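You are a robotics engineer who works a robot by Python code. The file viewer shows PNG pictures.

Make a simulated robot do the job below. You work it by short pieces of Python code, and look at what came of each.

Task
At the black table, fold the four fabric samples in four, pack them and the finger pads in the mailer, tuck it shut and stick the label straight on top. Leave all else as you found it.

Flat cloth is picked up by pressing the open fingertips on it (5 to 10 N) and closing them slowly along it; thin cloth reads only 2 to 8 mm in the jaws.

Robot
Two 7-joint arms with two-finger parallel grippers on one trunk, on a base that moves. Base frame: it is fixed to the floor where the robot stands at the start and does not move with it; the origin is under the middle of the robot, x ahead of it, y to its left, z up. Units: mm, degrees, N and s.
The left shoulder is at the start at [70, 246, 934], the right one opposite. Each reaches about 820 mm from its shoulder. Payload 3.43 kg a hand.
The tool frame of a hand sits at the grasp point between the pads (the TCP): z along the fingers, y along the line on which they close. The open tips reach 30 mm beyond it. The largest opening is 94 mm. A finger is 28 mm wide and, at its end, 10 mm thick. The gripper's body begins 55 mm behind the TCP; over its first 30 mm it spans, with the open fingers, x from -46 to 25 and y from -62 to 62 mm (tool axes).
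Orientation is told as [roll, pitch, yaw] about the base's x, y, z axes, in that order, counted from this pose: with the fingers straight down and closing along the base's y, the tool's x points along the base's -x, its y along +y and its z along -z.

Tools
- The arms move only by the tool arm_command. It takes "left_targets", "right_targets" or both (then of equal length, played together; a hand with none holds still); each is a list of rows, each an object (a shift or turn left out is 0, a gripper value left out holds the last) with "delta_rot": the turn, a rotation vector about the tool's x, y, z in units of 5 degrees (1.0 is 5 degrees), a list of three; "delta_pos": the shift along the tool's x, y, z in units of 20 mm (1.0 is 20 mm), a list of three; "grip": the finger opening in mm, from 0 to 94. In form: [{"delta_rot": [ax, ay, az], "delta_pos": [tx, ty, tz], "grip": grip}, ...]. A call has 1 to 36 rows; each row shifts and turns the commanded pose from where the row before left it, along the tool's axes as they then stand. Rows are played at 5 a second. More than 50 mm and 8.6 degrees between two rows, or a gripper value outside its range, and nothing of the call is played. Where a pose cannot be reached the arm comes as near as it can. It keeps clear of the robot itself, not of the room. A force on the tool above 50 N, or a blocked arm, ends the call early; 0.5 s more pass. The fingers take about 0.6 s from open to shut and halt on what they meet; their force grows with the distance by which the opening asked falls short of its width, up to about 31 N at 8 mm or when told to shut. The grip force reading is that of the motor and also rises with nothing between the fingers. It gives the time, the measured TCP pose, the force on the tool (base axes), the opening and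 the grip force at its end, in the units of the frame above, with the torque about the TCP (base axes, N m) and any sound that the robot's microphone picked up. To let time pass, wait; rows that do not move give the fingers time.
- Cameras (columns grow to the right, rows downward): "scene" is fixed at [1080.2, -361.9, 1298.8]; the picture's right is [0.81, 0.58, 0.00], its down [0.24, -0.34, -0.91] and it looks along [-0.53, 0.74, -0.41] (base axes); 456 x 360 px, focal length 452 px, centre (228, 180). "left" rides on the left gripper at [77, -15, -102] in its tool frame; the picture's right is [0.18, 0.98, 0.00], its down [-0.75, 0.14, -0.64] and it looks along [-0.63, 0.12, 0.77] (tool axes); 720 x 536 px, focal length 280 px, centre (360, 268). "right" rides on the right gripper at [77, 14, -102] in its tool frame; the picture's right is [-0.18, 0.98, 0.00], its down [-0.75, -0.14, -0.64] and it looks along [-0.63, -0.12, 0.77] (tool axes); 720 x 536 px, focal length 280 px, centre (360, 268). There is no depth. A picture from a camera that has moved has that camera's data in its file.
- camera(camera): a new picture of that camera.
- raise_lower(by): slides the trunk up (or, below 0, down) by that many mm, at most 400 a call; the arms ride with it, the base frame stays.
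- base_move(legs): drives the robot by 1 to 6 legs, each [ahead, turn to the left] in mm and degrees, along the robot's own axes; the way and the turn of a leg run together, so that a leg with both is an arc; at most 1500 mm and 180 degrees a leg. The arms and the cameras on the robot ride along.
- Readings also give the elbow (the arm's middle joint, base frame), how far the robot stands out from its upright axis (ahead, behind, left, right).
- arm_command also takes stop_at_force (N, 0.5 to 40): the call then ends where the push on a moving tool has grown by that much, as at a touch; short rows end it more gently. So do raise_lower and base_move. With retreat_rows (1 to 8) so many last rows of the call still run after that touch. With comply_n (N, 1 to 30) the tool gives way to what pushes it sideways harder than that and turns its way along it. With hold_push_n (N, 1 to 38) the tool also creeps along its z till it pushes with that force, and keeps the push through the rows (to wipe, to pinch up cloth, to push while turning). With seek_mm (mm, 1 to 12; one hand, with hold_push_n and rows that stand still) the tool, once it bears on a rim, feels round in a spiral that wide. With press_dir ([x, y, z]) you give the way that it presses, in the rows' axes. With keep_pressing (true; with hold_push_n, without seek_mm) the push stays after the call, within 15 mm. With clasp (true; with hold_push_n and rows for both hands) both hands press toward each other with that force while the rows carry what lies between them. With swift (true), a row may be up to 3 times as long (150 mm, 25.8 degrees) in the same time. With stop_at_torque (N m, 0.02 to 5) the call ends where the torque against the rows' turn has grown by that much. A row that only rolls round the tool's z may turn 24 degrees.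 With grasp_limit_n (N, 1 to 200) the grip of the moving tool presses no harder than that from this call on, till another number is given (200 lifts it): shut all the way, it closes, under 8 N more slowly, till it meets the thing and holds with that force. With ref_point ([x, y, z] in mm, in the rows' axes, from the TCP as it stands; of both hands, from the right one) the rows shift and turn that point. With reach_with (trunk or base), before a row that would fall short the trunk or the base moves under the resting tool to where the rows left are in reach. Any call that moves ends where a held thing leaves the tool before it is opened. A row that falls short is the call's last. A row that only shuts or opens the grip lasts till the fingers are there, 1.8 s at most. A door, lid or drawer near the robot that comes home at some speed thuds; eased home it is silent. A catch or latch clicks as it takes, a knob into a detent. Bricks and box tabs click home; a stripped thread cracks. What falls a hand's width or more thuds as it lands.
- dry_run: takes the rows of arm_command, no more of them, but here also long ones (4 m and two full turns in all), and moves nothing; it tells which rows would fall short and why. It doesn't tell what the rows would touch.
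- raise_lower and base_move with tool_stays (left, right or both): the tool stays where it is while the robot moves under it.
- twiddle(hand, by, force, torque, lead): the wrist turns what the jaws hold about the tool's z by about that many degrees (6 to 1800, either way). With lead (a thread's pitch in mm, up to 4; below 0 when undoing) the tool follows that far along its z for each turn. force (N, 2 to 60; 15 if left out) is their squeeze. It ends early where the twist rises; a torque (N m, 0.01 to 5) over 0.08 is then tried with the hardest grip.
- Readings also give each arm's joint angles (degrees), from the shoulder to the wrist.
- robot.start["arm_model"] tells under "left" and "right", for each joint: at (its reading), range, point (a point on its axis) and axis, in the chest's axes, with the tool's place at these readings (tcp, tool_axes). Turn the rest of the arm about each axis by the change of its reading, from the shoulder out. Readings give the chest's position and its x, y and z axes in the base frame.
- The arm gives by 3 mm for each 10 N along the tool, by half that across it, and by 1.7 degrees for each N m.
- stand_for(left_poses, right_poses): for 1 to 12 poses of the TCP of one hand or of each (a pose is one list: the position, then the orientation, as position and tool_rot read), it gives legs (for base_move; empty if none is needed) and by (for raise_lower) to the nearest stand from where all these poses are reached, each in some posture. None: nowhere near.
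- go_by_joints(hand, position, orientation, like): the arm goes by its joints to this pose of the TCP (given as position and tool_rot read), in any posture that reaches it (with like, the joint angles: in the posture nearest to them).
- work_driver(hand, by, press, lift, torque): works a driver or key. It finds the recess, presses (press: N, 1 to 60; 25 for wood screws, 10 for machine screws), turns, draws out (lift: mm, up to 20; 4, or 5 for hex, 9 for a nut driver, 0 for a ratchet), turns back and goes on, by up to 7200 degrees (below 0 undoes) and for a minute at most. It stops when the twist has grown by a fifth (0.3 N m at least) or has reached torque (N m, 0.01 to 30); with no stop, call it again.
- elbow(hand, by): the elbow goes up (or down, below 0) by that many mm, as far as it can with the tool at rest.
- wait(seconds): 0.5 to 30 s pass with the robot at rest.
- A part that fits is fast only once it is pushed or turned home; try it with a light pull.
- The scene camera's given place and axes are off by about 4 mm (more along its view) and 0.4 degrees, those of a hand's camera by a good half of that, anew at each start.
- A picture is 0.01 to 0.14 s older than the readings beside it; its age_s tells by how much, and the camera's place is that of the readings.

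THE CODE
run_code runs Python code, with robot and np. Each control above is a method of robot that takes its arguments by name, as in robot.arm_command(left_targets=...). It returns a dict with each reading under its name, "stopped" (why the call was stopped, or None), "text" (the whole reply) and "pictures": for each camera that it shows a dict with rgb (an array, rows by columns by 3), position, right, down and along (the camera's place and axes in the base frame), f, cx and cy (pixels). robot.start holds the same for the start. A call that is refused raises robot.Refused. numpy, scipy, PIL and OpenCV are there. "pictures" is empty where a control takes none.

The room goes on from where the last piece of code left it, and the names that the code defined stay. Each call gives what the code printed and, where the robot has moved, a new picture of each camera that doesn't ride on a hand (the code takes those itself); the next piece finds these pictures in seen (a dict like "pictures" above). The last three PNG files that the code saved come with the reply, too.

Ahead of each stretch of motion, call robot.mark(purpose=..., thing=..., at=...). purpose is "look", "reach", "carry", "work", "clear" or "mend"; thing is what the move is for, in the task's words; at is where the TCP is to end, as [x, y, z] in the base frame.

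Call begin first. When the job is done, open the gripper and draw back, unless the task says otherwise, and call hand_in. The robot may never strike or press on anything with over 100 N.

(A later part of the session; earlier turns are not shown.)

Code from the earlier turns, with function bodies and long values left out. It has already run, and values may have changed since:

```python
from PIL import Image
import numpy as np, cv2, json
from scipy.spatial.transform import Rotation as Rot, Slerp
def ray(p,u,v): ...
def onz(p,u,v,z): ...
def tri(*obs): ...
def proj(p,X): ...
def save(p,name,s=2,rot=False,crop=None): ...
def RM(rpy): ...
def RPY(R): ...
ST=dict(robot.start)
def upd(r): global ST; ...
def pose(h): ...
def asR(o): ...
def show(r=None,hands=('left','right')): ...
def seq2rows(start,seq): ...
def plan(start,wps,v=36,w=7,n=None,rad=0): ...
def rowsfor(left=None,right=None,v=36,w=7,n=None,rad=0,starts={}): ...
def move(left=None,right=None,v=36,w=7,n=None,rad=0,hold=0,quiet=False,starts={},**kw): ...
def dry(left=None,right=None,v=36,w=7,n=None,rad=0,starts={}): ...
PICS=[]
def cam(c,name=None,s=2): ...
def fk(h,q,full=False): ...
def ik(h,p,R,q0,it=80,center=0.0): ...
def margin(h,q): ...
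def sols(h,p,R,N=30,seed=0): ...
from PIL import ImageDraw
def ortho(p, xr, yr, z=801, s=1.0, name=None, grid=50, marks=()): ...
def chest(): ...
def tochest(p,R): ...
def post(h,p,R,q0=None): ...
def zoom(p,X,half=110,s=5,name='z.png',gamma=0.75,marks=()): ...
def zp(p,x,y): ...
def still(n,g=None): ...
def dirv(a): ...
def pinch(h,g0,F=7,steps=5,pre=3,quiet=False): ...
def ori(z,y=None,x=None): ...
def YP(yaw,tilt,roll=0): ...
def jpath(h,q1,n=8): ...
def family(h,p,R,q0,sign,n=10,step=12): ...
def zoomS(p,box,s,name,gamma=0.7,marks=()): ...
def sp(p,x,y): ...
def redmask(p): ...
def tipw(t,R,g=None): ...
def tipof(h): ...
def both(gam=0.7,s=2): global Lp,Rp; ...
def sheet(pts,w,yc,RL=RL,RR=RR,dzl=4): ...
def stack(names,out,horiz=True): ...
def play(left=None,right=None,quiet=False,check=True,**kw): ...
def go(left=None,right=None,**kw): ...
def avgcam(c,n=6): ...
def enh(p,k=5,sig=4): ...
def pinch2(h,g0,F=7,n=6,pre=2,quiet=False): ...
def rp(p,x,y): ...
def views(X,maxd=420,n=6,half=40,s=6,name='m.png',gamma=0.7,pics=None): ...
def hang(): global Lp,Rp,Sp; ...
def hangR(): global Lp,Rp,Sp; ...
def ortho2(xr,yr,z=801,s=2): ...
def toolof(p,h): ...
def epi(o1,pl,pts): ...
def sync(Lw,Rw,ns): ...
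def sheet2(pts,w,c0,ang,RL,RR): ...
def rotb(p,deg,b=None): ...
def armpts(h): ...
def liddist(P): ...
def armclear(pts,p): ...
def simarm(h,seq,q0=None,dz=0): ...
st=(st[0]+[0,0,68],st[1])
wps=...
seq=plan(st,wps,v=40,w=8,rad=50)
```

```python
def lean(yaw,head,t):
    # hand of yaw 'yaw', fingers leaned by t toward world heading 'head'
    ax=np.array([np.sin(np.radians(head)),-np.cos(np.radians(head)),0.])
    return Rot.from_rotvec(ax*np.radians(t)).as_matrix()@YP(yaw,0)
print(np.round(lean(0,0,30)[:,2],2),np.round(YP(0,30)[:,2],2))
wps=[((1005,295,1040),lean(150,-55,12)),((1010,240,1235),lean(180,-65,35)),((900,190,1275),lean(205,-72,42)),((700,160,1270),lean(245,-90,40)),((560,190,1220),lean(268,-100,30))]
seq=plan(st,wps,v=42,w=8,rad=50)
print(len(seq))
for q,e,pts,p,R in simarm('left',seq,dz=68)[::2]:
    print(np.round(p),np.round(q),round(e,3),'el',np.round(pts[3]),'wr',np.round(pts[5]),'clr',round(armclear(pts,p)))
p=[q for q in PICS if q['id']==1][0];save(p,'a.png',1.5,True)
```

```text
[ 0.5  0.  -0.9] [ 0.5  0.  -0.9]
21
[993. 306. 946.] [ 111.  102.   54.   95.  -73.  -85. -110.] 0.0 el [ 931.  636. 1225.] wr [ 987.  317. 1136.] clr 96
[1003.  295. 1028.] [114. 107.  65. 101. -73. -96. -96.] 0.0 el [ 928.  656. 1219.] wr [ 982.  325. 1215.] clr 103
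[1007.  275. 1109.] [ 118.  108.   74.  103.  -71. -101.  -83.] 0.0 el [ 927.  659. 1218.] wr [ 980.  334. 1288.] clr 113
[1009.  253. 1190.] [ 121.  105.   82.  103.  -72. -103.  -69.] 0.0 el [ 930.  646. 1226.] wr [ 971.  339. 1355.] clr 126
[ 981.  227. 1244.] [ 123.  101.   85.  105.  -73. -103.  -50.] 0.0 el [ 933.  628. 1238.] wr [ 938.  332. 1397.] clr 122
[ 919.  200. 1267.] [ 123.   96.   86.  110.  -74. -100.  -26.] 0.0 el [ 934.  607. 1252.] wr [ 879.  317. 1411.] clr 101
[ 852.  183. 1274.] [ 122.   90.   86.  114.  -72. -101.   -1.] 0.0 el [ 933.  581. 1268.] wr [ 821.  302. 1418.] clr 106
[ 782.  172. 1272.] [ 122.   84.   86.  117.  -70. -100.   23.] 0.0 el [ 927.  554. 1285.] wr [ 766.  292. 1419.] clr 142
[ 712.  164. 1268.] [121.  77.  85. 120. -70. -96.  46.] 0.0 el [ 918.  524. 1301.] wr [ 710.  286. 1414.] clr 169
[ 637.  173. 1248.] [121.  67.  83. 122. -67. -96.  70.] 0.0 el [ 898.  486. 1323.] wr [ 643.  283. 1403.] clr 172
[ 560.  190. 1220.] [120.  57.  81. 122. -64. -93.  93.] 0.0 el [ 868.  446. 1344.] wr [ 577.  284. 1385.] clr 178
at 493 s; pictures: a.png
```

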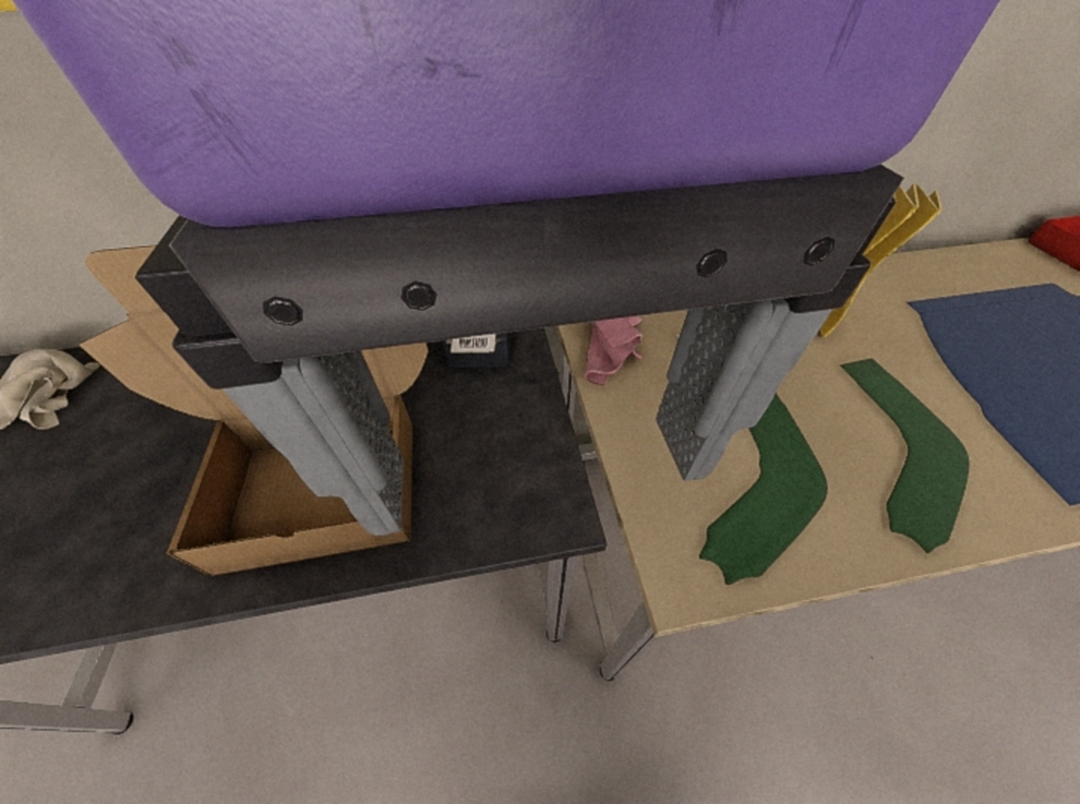

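```python
robot.mark(purpose='carry',thing='finger pads',at=[560,190,1220])
r=upd(robot.raise_lower(by=68));show(r)
assert ST['left_width']>45
seq=plan(pose('left'),wps,v=42,w=8,rad=50)
print(robot.dry_run(left_targets=seq2rows(pose('left'),seq))['text'])
r=play(left=seq[:9])
pts=armpts('left');print([np.round(a) for a in pts],armclear(pts,pose('left')[0]))
pl=cam('left')
ok=ST['left_elbow'][2]>1200 and armclear(pts,pose('left')[0])>90 and ST['left_width']>45
if ok: r=play(left=seq[9:])
print([np.round(a) for a in armpts('left')])
save(pl,'l0.png',1.3,True);save(cam('left'),'l.png',1.3,True)
```

```text
t 494.4 stopped: None base [398.5, 678.7, -90.1] chest [397.1, 678.5, 1254.9]
  left [987.5, 310.8, 904.9] [-0.1, 0.0, 135.3] F [0.0, 0.6, -0.8] T [-0.09, 0.0, 0.0] w 48.6 gf 18.2 J [109.6, 97.0, 46.8, 90.6, -70.7, -78.3, -117.2] el [933.0, 613.0, 1231.0]
  right [28.1, 310.1, 1062.7] [0.0, 0.3, -88.2] F [-0.2, 0.1, -0.1] T [-0.06, -0.03, 0.01] w 30.9 gf 0.1 J [107.3, 93.8, 72.7, 129.1, -54.9, -110.8, 69.3] el [-140.0, 600.0, 1249.0]
every row is in reach
t 496.7 stopped: None base [398.5, 678.7, -90.1] chest [397.1, 678.8, 1254.8]
  left [980.5, 227.4, 1244.3] [35.2, 9.4, -170.8] F [0.6, 0.6, -1.2] T [-0.07, 0.12, -0.05] w 48.6 gf 18.0 J [122.7, 101.0, 85.4, 105.0, -72.3, -102.9, -50.3] el [933.0, 627.0, 1239.0]
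  >> left joints allow a turn about the tool's z of: [120.0, -220.0]
[array([ 574.,  608., 1255.]), array([ 643.,  608., 1255.]), array([ 728.,  622., 1246.]), array([ 933.,  628., 1239.]), array([ 955.,  531., 1290.]), array([ 938.,  332., 1397.]), array([ 950.,  301., 1353.])] 121.38179435154184
t 499.7 stopped: None base [398.5, 678.7, -90.1] chest [397.0, 678.7, 1255.3]
  left [559.9, 190.7, 1217.5] [-4.2, -30.0, -91.2] F [0.4, -0.7, 0.2] T [0.16, 0.07, 0.0] w 48.6 gf 18.2 J [120.2, 56.7, 80.7, 122.9, -65.1, -93.2, 93.2] el [868.0, 446.0, 1343.0]
  >> left joints allow a turn about the tool's z of: [270.0, -80.0]
[array([ 574.,  608., 1255.]), array([ 643.,  608., 1255.]), array([ 715.,  566., 1279.]), array([ 868.,  446., 1343.]), array([ 783.,  378., 1363.]), array([ 576.,  286., 1382.]), array([ 571.,  258., 1334.])]
at 500 s; pictures: scene, l0.png, l.png
```

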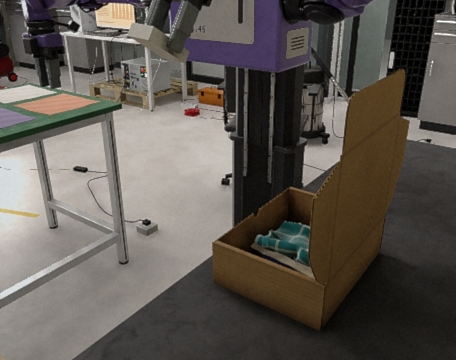

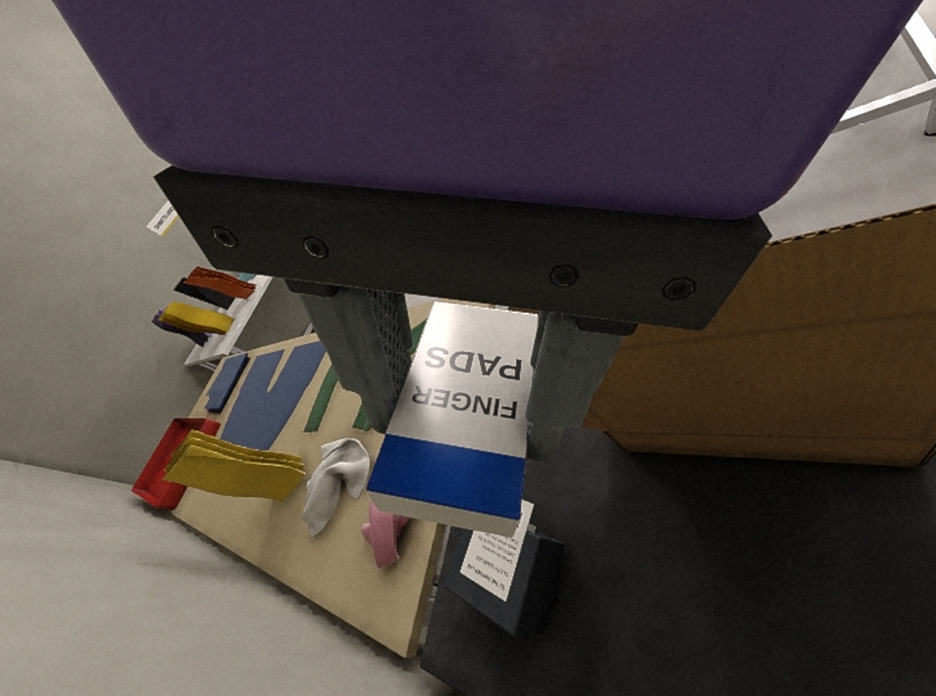

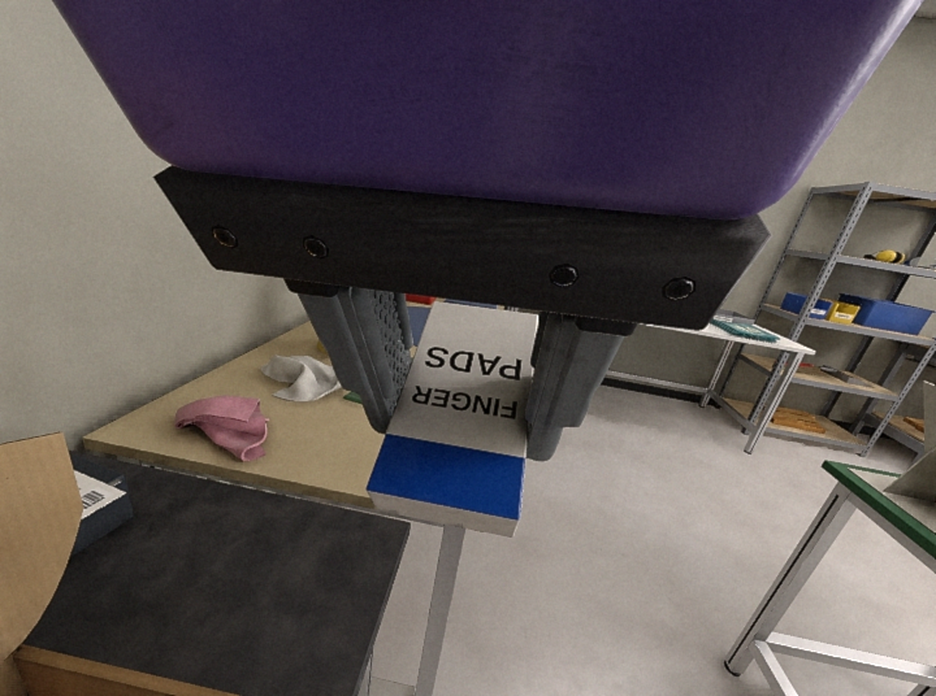

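```python
from scipy.optimize import fsolve
def drivepath(legs,st=None,n=12):
    x,y,h=st if st is not None else ST['robot x, y, heading'];out=[]
    for a,t in legs:
        for i in range(n):
            hm=np.radians(h+t/n/2);x+=a/n*np.cos(hm);y+=a/n*np.sin(hm);h+=t/n;out.append((x,y,h))
    return np.array(out)
def lg(v):
    return [[v[0],v[1]],[70*np.radians(90.1-v[1]),90.1-v[1]]]
v=fsolve(lambda v:drivepath(lg(v))[-1][:2]-[330,282],[300,-40]);legs=[[round(float(a),1),round(float(b),1)] for a,b in lg(v)]
P=drivepath(legs);print(legs,P[-1],P[:,0].min())
b0=np.array(ST['robot x, y, heading'])
def ride(p,s): return Rot.from_euler('z',s[2]-b0[2],degrees=True).apply(np.array(p)-[b0[0],b0[1],0])+[s[0],s[1],0]
pl_,Rl=pose('left')
for nm,p in dict(padF=pl_+38*Rl[:,2]-45*Rl[:,0],padR=pl_+38*Rl[:,2]+45*Rl[:,0],Lel=ST['left_elbow'],Rh=tipof('right'),Rel=ST['right_elbow']).items():
    Q=np.array([ride(p,s) for s in P]);print(nm,'lid clr',round(min(liddist(q) for q in Q)),'x',Q[:,0].min().round(),Q[:,0].max().round(),'ymin',Q[:,1].min().round(),'end',Q[-1].round())
```

```text
[[308.2, -45.8], [166.0, 135.9]] [330. 282.   0.] 259.92294315795505
padF lid clr 35 x -0.0 882.0 ymin -200.0 end [ 876.  440. 1207.]
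padR lid clr 77 x 57.0 806.0 ymin -124.0 end [ 798.  442. 1162.]
Lel lid clr 174 x 442.0 851.0 ymin -96.0 end [ 562.  752. 1343.]
Rh lid clr 254 x -242.0 699.0 ymin -220.0 end [ 699.  -88. 1033.]
Rel lid clr 607 x -282.0 410.0 ymin -260.0 end [ 410. -256. 1250.]
at 500 s; pictures: none, as the robot has not moved
```

```python
v=fsolve(lambda v:drivepath(lg(v))[-1][:2]-[325,282],[300,-40]);legs=[[round(float(a),1),round(float(b),1)] for a,b in lg(v)]
robot.mark(purpose='carry',thing='finger pads',at=[813,444,1218])
r=upd(robot.base_move(legs=legs));show(r)
pl=cam('left');pr=cam('right');save(pl,'l.png',1.5,True);save(pr,'r.png',1.5,True)
print(pl['id'],pr['id'])
```

```text
t 508.1 stopped: None base [320.5, 286.7, -0.8] chest [319.8, 284.2, 1255.3]
  left [808.6, 445.7, 1218.2] [-4.2, -29.9, -1.0] F [0.4, -0.2, 0.0] T [-0.03, 0.11, 0.03] w 48.6 gf 17.9 J [120.7, 56.5, 80.3, 122.7, -64.8, -93.3, 93.6] el [555.0, 754.0, 1345.0]
  right [687.3, -86.5, 1063.4] [0.0, 0.2, 1.6] F [-0.3, 0.2, 0.3] T [-0.03, -0.07, 0.01] w 30.9 gf 0.1 J [107.4, 93.8, 72.6, 129.0, -54.9, -110.8, 69.3] el [397.0, -253.0, 1250.0]
  >> cut short: leg 2
231 232
at 508 s; pictures: scene, l.png, r.png
```

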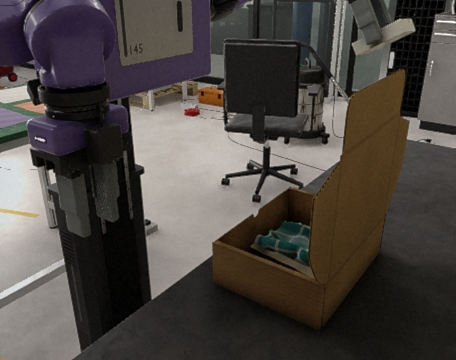

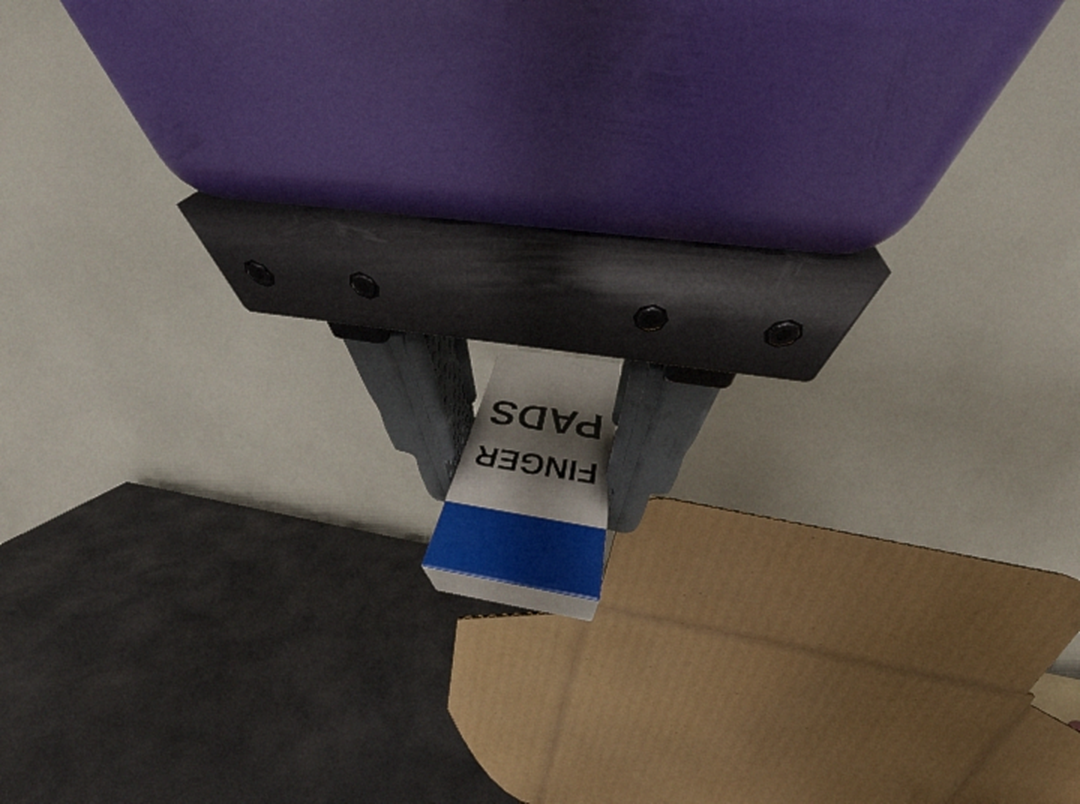

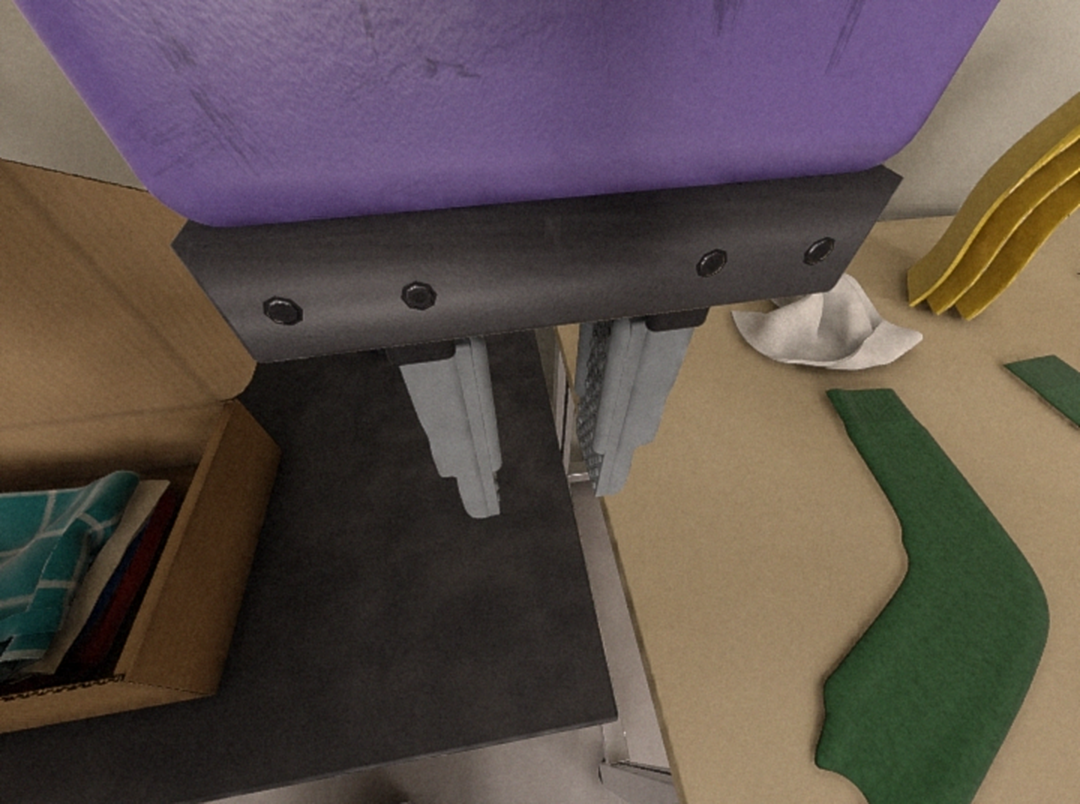

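```python
print(r['text'][-400:])
robot.mark(purpose='carry',thing='finger pads',at=[772,297,885])
wps=[((765,370,1130),YP(0,18)),((768,300,1020),YP(0,6)),((772,297,945),YP(0,0))]
seq=plan(pose('left'),wps,v=36,w=7,rad=30)
for q,e,pts,p,R in simarm('left',seq)[::2]:
    print(np.round(p),np.round(q),round(e,3),'el',np.round(pts[3]),'clr',round(armclear(pts,p)))
play(left=seq)
pl=cam('left');save(pl,'l.png',2,True);print(pl['id'])
```

```text
30.9
right_grip_force: 0.1
right_joint angles: [107.4, 93.8, 72.6, 129.0, -54.9, -110.8, 69.3]
right_elbow: [397.0, -253.0, 1250.0]
trunk travel left (down, up): [-835.0, 5.0]
robot x, y, heading: [320.5, 286.7, -0.8]
stands out: [520.0, 270.0, 540.0, 600.0]
chest position: [319.8, 284.2, 1255.3]
chest axes: [[1.0, -0.0081, 0.0001], [0.0081, 1.0, 0.0001], [-0.0001, -0.0001, 1.0]]
cut short: leg 2
[ 797.  426. 1195.] [120.  53.  78. 123. -64. -94.  98.] 0.0 el [ 569.  741. 1349.] clr 92
[ 774.  385. 1148.] [117.  43.  75. 123. -63. -93. 107.] 0.0 el [ 601.  706. 1355.] clr 109
[ 766.  348. 1096.] [112.  34.  73. 118. -64. -91. 110.] 0.0 el [ 633.  667. 1342.] clr 117
[ 767.  313. 1040.] [104.  26.  72. 109. -65. -87. 109.] 0.0 el [ 660.  628. 1313.] clr 116
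[770. 298. 978.] [ 96.  21.  70. 101. -66. -84. 104.] 0.0 el [ 672.  604. 1275.] clr 113
t 511.4 stopped: None base [320.5, 286.7, -0.8] chest [320.0, 284.0, 1255.3]
  left [771.2, 297.1, 944.7] [0.1, 0.0, 0.2] F [-0.4, 0.4, 0.0] T [-0.05, -0.07, 0.02] w 48.6 gf 17.4 J [91.8, 19.1, 68.8, 96.5, -67.1, -82.2, 101.4] el [675.0, 596.0, 1253.0]
  >> left joints allow a turn about the tool's z of: [280.0, -120.0]
233
at 511 s; pictures: scene, l.png
```

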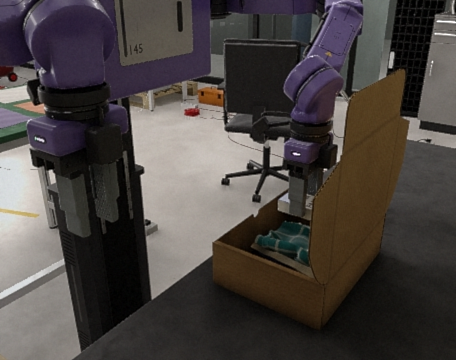

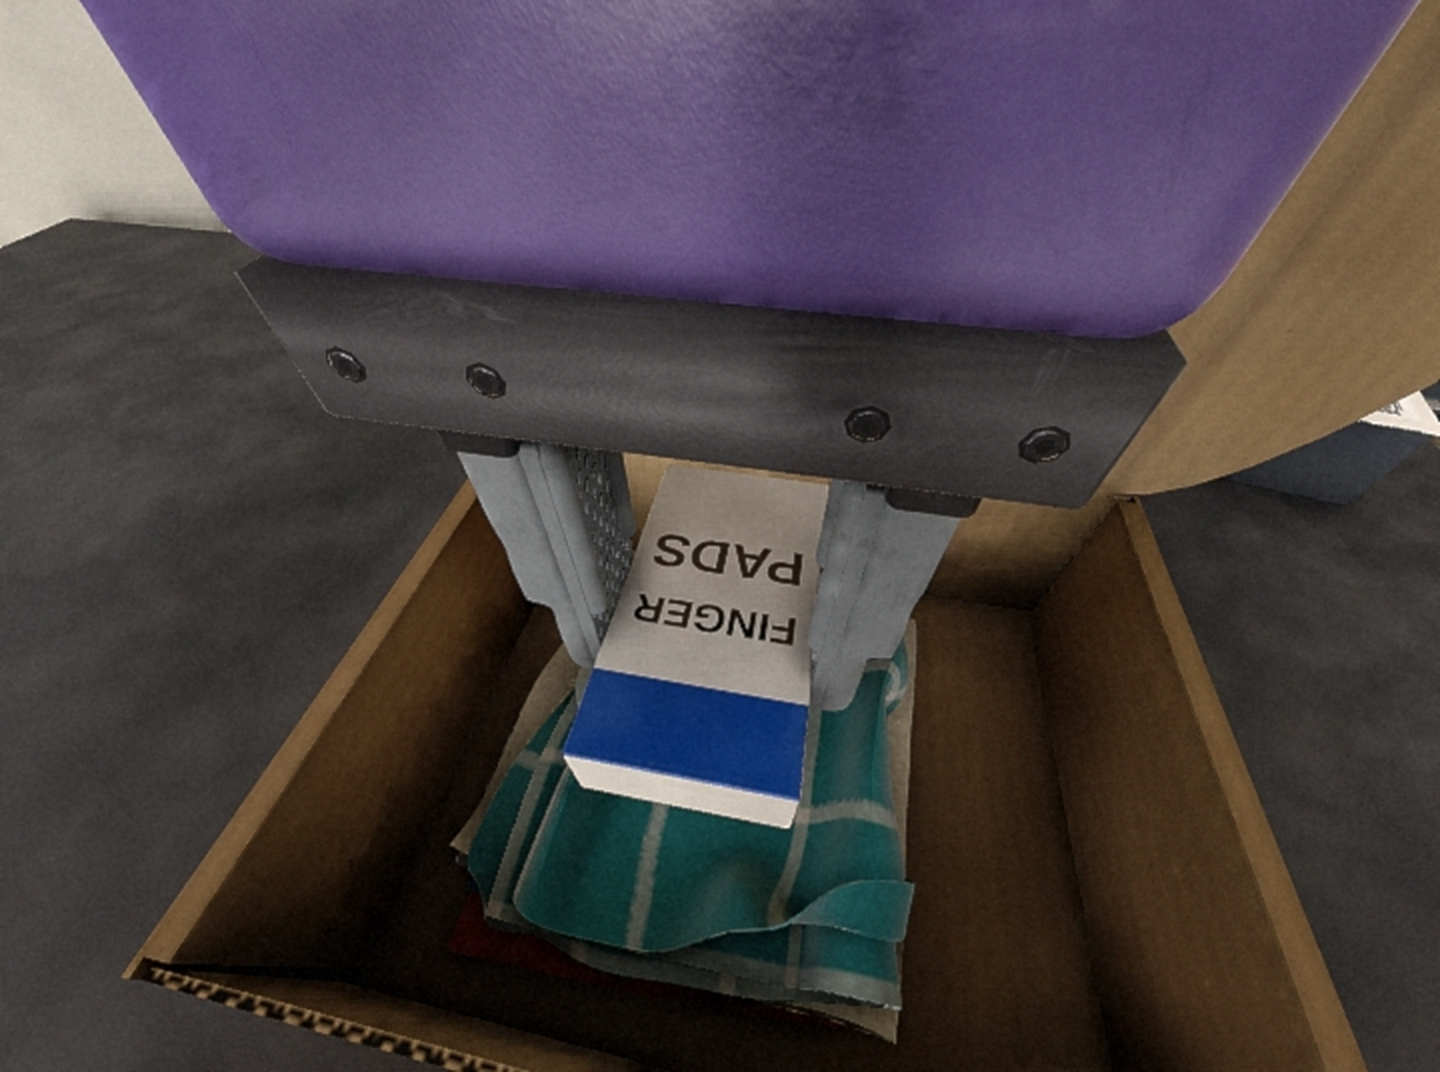

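```python
r=go(left=[((773,297,900),YP(0,0))],v=25)
r=go(left=[((774,297,872),YP(0,0))],v=5,stop_at_force=3)
pl=cam('left');save(pl,'l.png',1.6,True)
pr=cam('right');zoom(pr,(774,297,860),110,5,'z.png')
ps=avgcam('scene',4);zoomS(ps,(200,150,400,330),5,'s.png')
```

```text
t 512.3 stopped: None base [320.5, 286.7, -0.8] chest [320.0, 284.2, 1254.7]
  left [773.6, 296.9, 899.8] [0.1, 0.0, -0.3] F [-0.9, 0.0, -0.2] T [0.0, -0.14, 0.03] w 48.6 gf 17.7 J [86.6, 17.3, 67.1, 92.2, -72.3, -78.4, 98.9] el [676.0, 588.0, 1226.0]
  >> left joints allow a turn about the tool's z of: [270.0, -120.0]
t 514.1 stopped: None base [320.5, 286.7, -0.8] chest [320.1, 284.2, 1254.7]
  left [773.6, 296.9, 872.9] [-0.2, -0.2, 0.2] F [-0.7, 0.1, 0.4] T [-0.02, -0.11, 0.01] w 48.6 gf 18.2 J [84.2, 16.0, 65.3, 89.6, -75.2, -74.9, 97.9] el [675.0, 582.0, 1213.0]
  >> left joints allow a turn about the tool's z of: [270.0, -120.0]
at 514 s; pictures: scene, l.png, z.png, s.png
```

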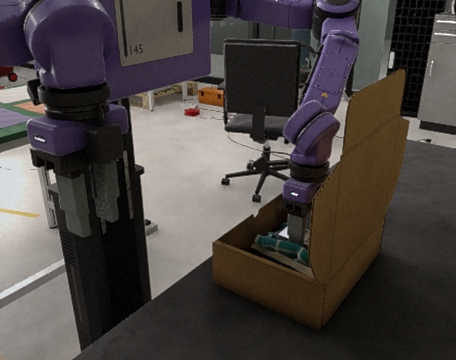

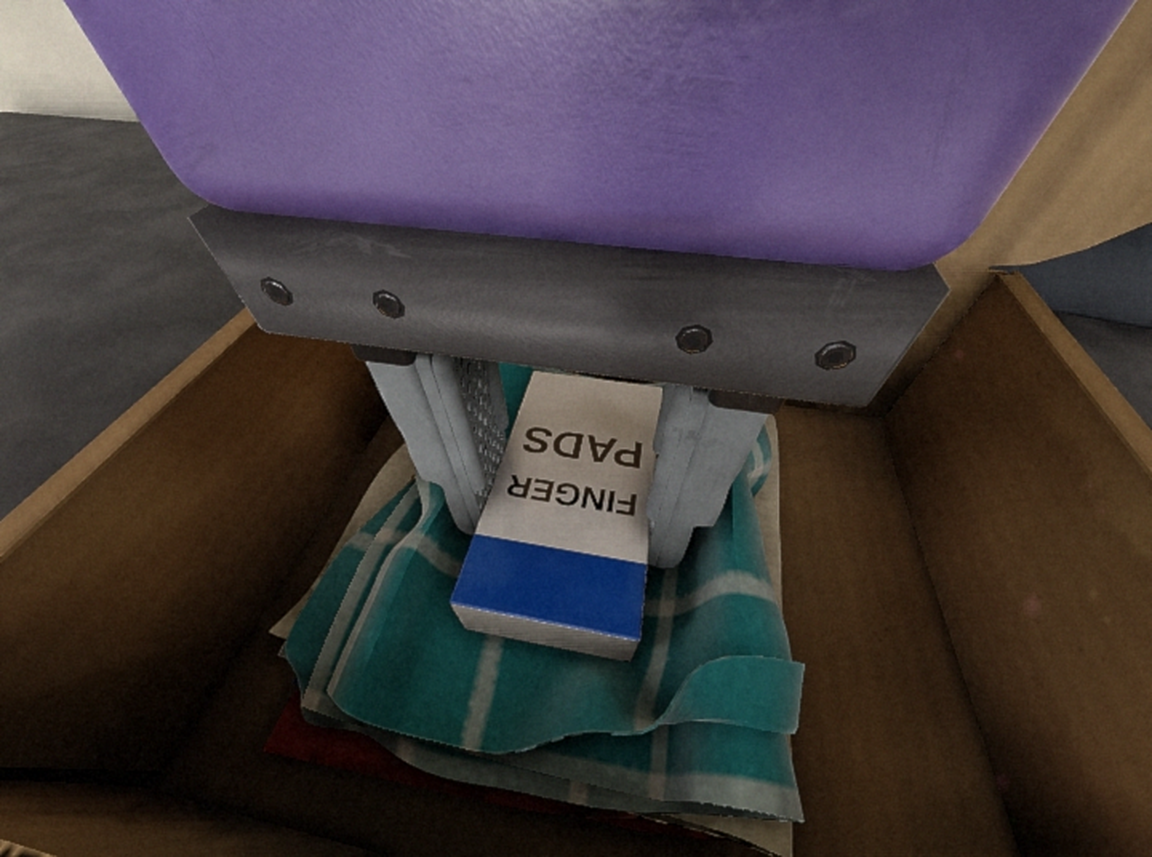

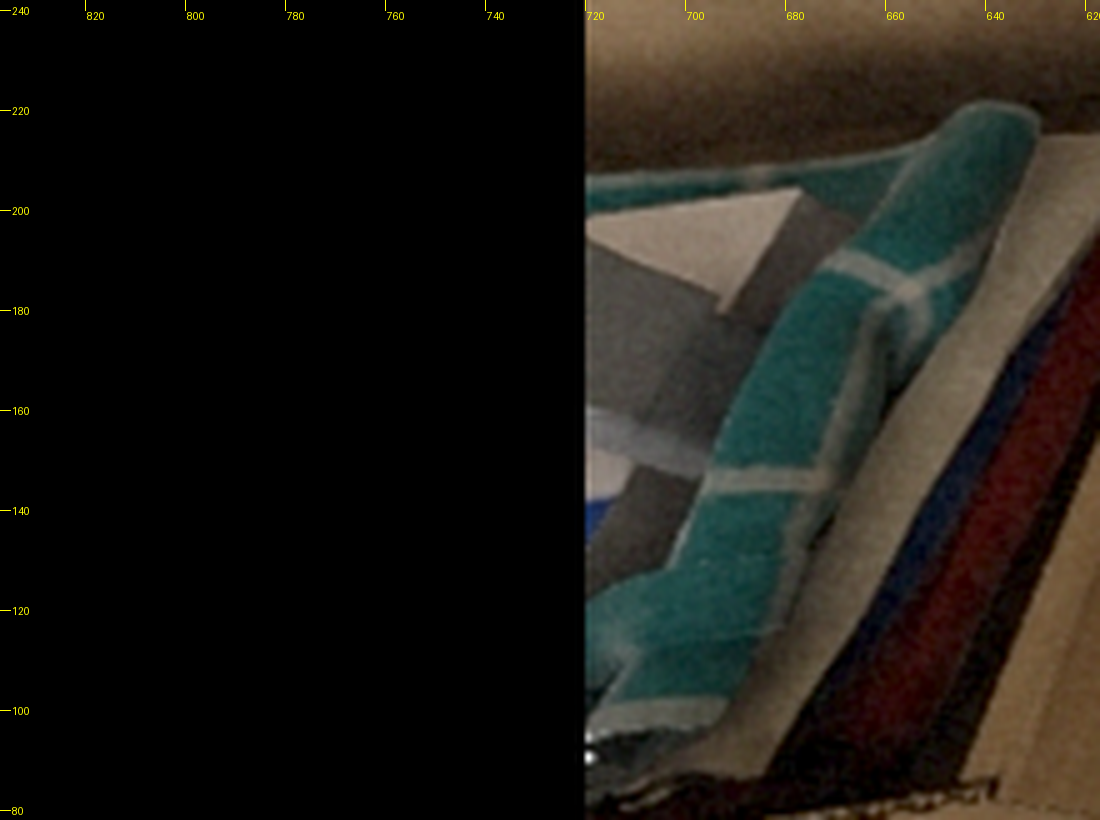

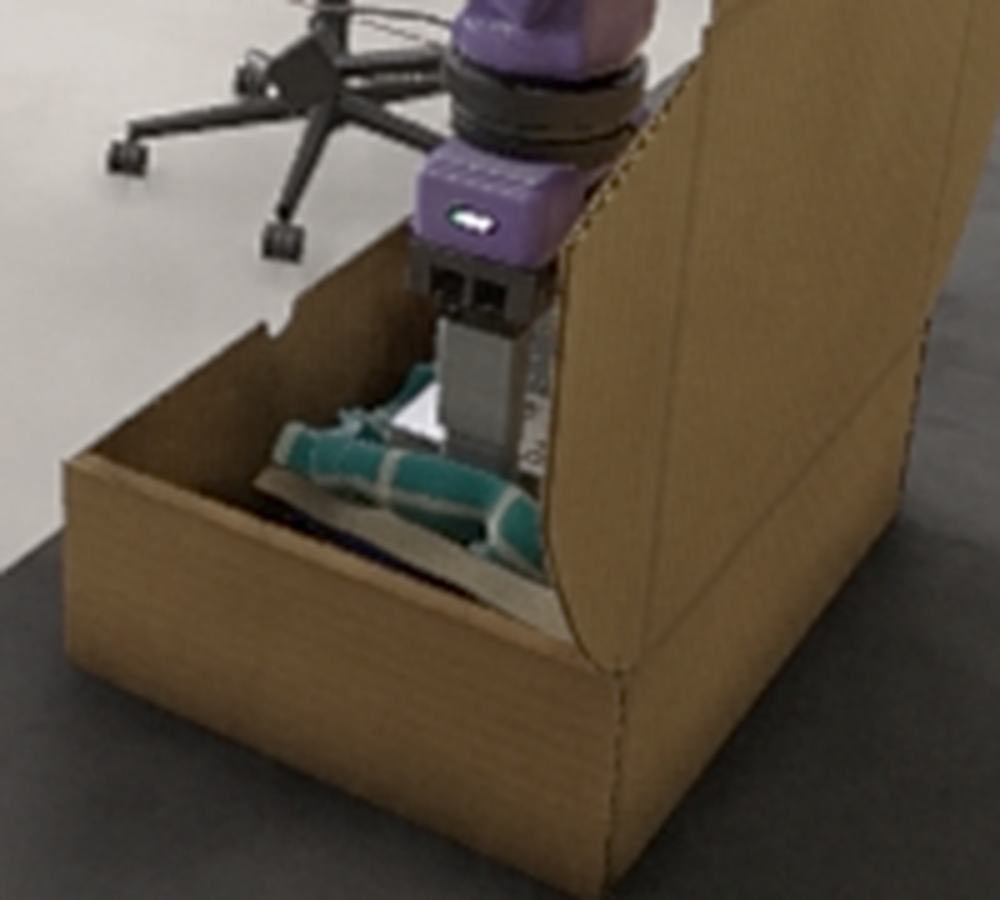

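```python
def orthoX(p,yr,zr,x=883,s=3,name='o.png',grid=20,gamma=0.8):
    ys=np.arange(yr[1],yr[0],-1/s);zs=np.arange(zr[1],zr[0],-1/s)
    Z,Y=np.meshgrid(zs,ys,indexing='ij');W=np.stack([np.full_like(Y,x),Y,Z],-1)
    uv=proj(p,W).astype(np.float32);bad=((W-np.array(p['position']))@np.array(p['along']))<1;uv[bad]=-10
    im=cv2.remap((255*(p['rgb']/255.)**gamma).astype(np.uint8),uv[...,0]-.5,uv[...,1]-.5,cv2.INTER_CUBIC)
    I=Image.fromarray(im);d=ImageDraw.Draw(I,'RGBA')
    for y in range(int(np.ceil(yr[0]/grid))*grid,int(yr[1]),grid):
        d.line([((yr[1]-y)*s,0),((yr[1]-y)*s,I.height)],fill=(255,255,0,35));d.text(((yr[1]-y)*s+2,2),str(y),fill=(255,255,0,255))
    for z in range(int(np.ceil(zr[0]/grid))*grid,int(zr[1]),grid):
        d.line([(0,(zr[1]-z)*s),(I.width,(zr[1]-z)*s)],fill=(255,255,0,35));d.text((2,(zr[1]-z)*s-11),str(z),fill=(255,255,0,255))
    I.save(name)
PID=lambda i:[q for q in PICS if q['id']==i][0]
orthoX(PID(231),(60,510),(870,1200),883,3,'a.png')
orthoX(ps,(60,510),(790,1200),885,2.5,'b.png')
orthoX(PID(232),(60,510),(790,1200),883,2.5,'c.png')
```

```text
at 514 s; pictures: a.png, b.png, c.png
```

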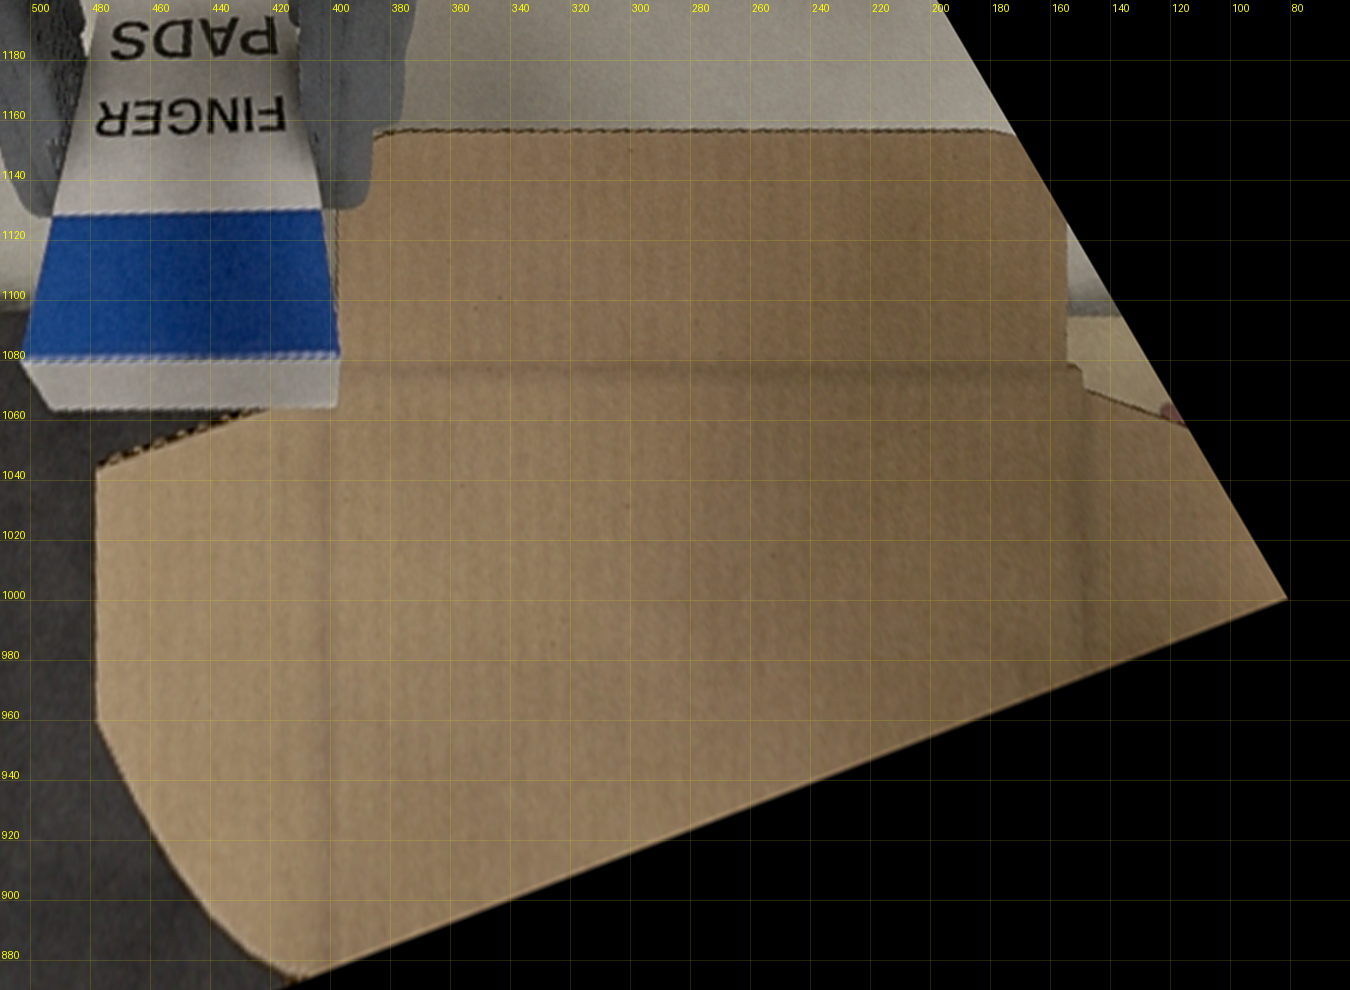

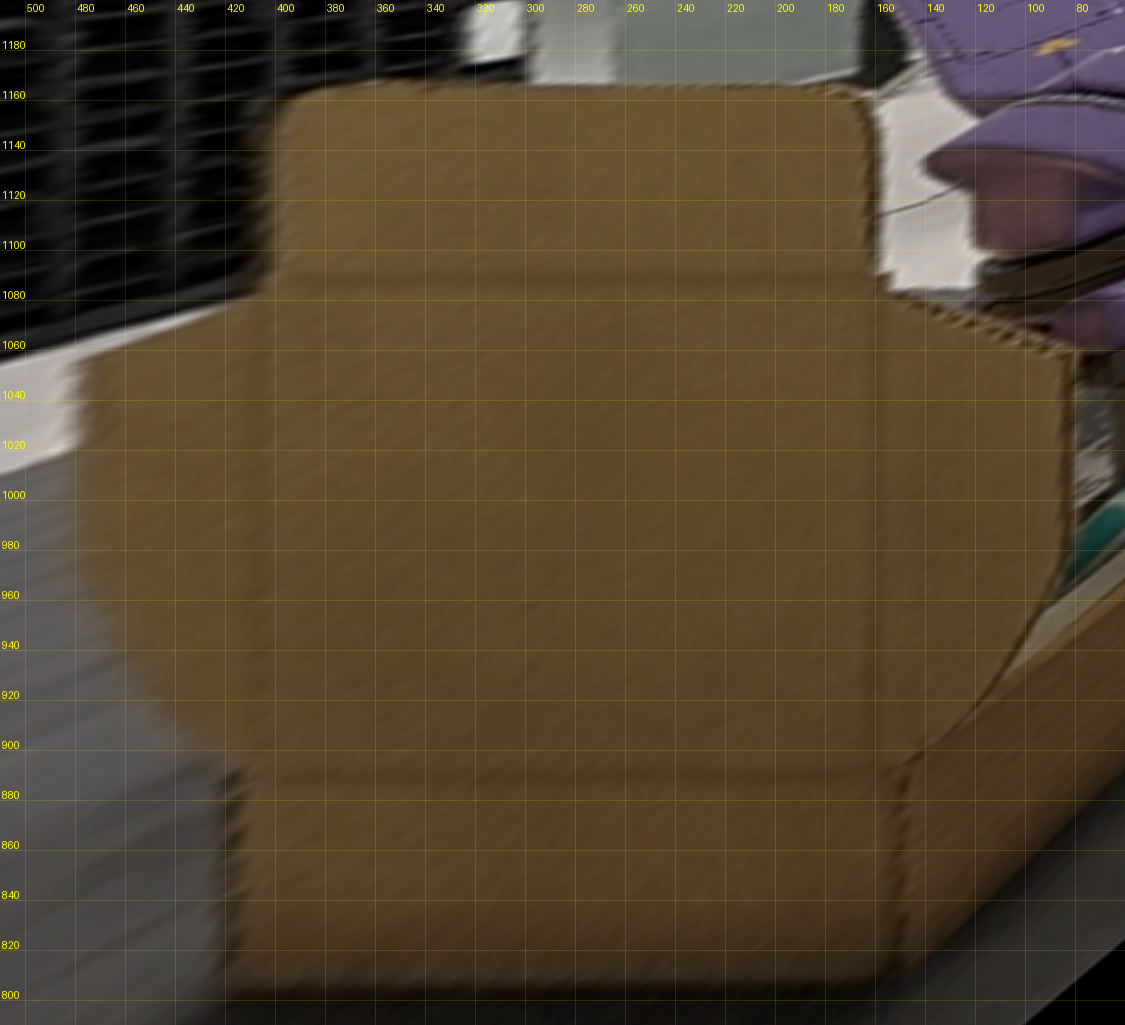

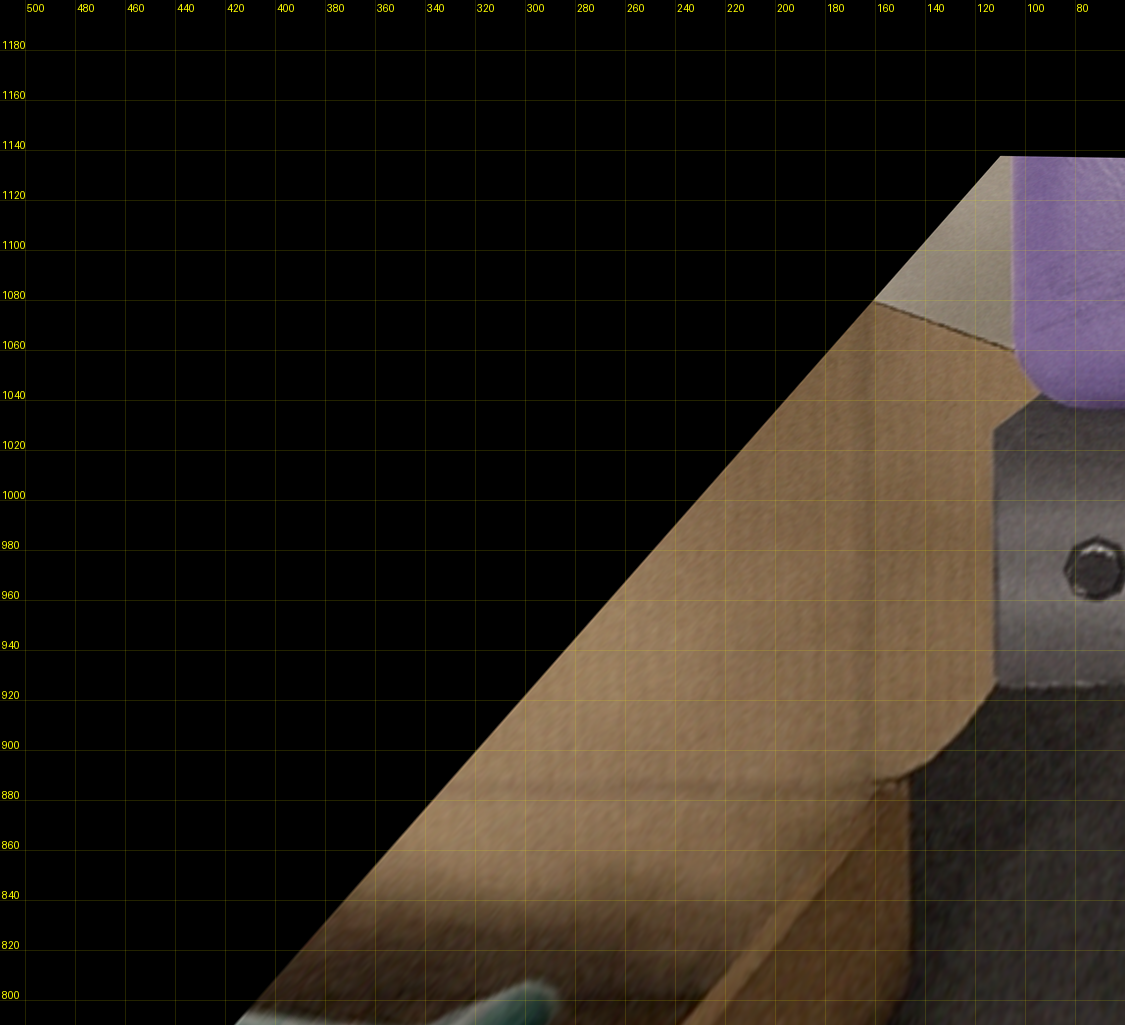

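```python
def ob(p,x,y,z): u,v=proj(p,[x,y,z]);return (p,u,v)
a,c=PID(231),PID(232)
print('notchR',tri(ob(a,883,148.3,1070),ob(c,883,160,1079.6)), tri(ob(a,883,148.3,1070),ob(c,883,160,1079.6),ob(ps,885,154.8,1084)))
p3=PID(233)
for nm,X in dict(FL=(678,414,889),BR=(882,150,889)).items():
    zoom(p3,X,45,10,nm+'.png',0.7,marks=[X]);print(nm,p3['zb'])
stack(['FL.png','BR.png'],'a.png')
ortho(p3,(660,900),(130,430),889,3.5,'b.png',20);
ortho(c,(660,900),(130,430),889,3.5,'c.png',20);
```

```text
notchR (array([ 877.9,  157.3, 1078.7]), [2.5, 2.5]) (array([ 879.9,  159.4, 1079.5]), [4.6, 1.6, 3.7])
FL ((609, 25, 699, 91), 10)
BR ((108, 261, 198, 327), 10)
at 514 s; pictures: a.png, b.png, c.png
```

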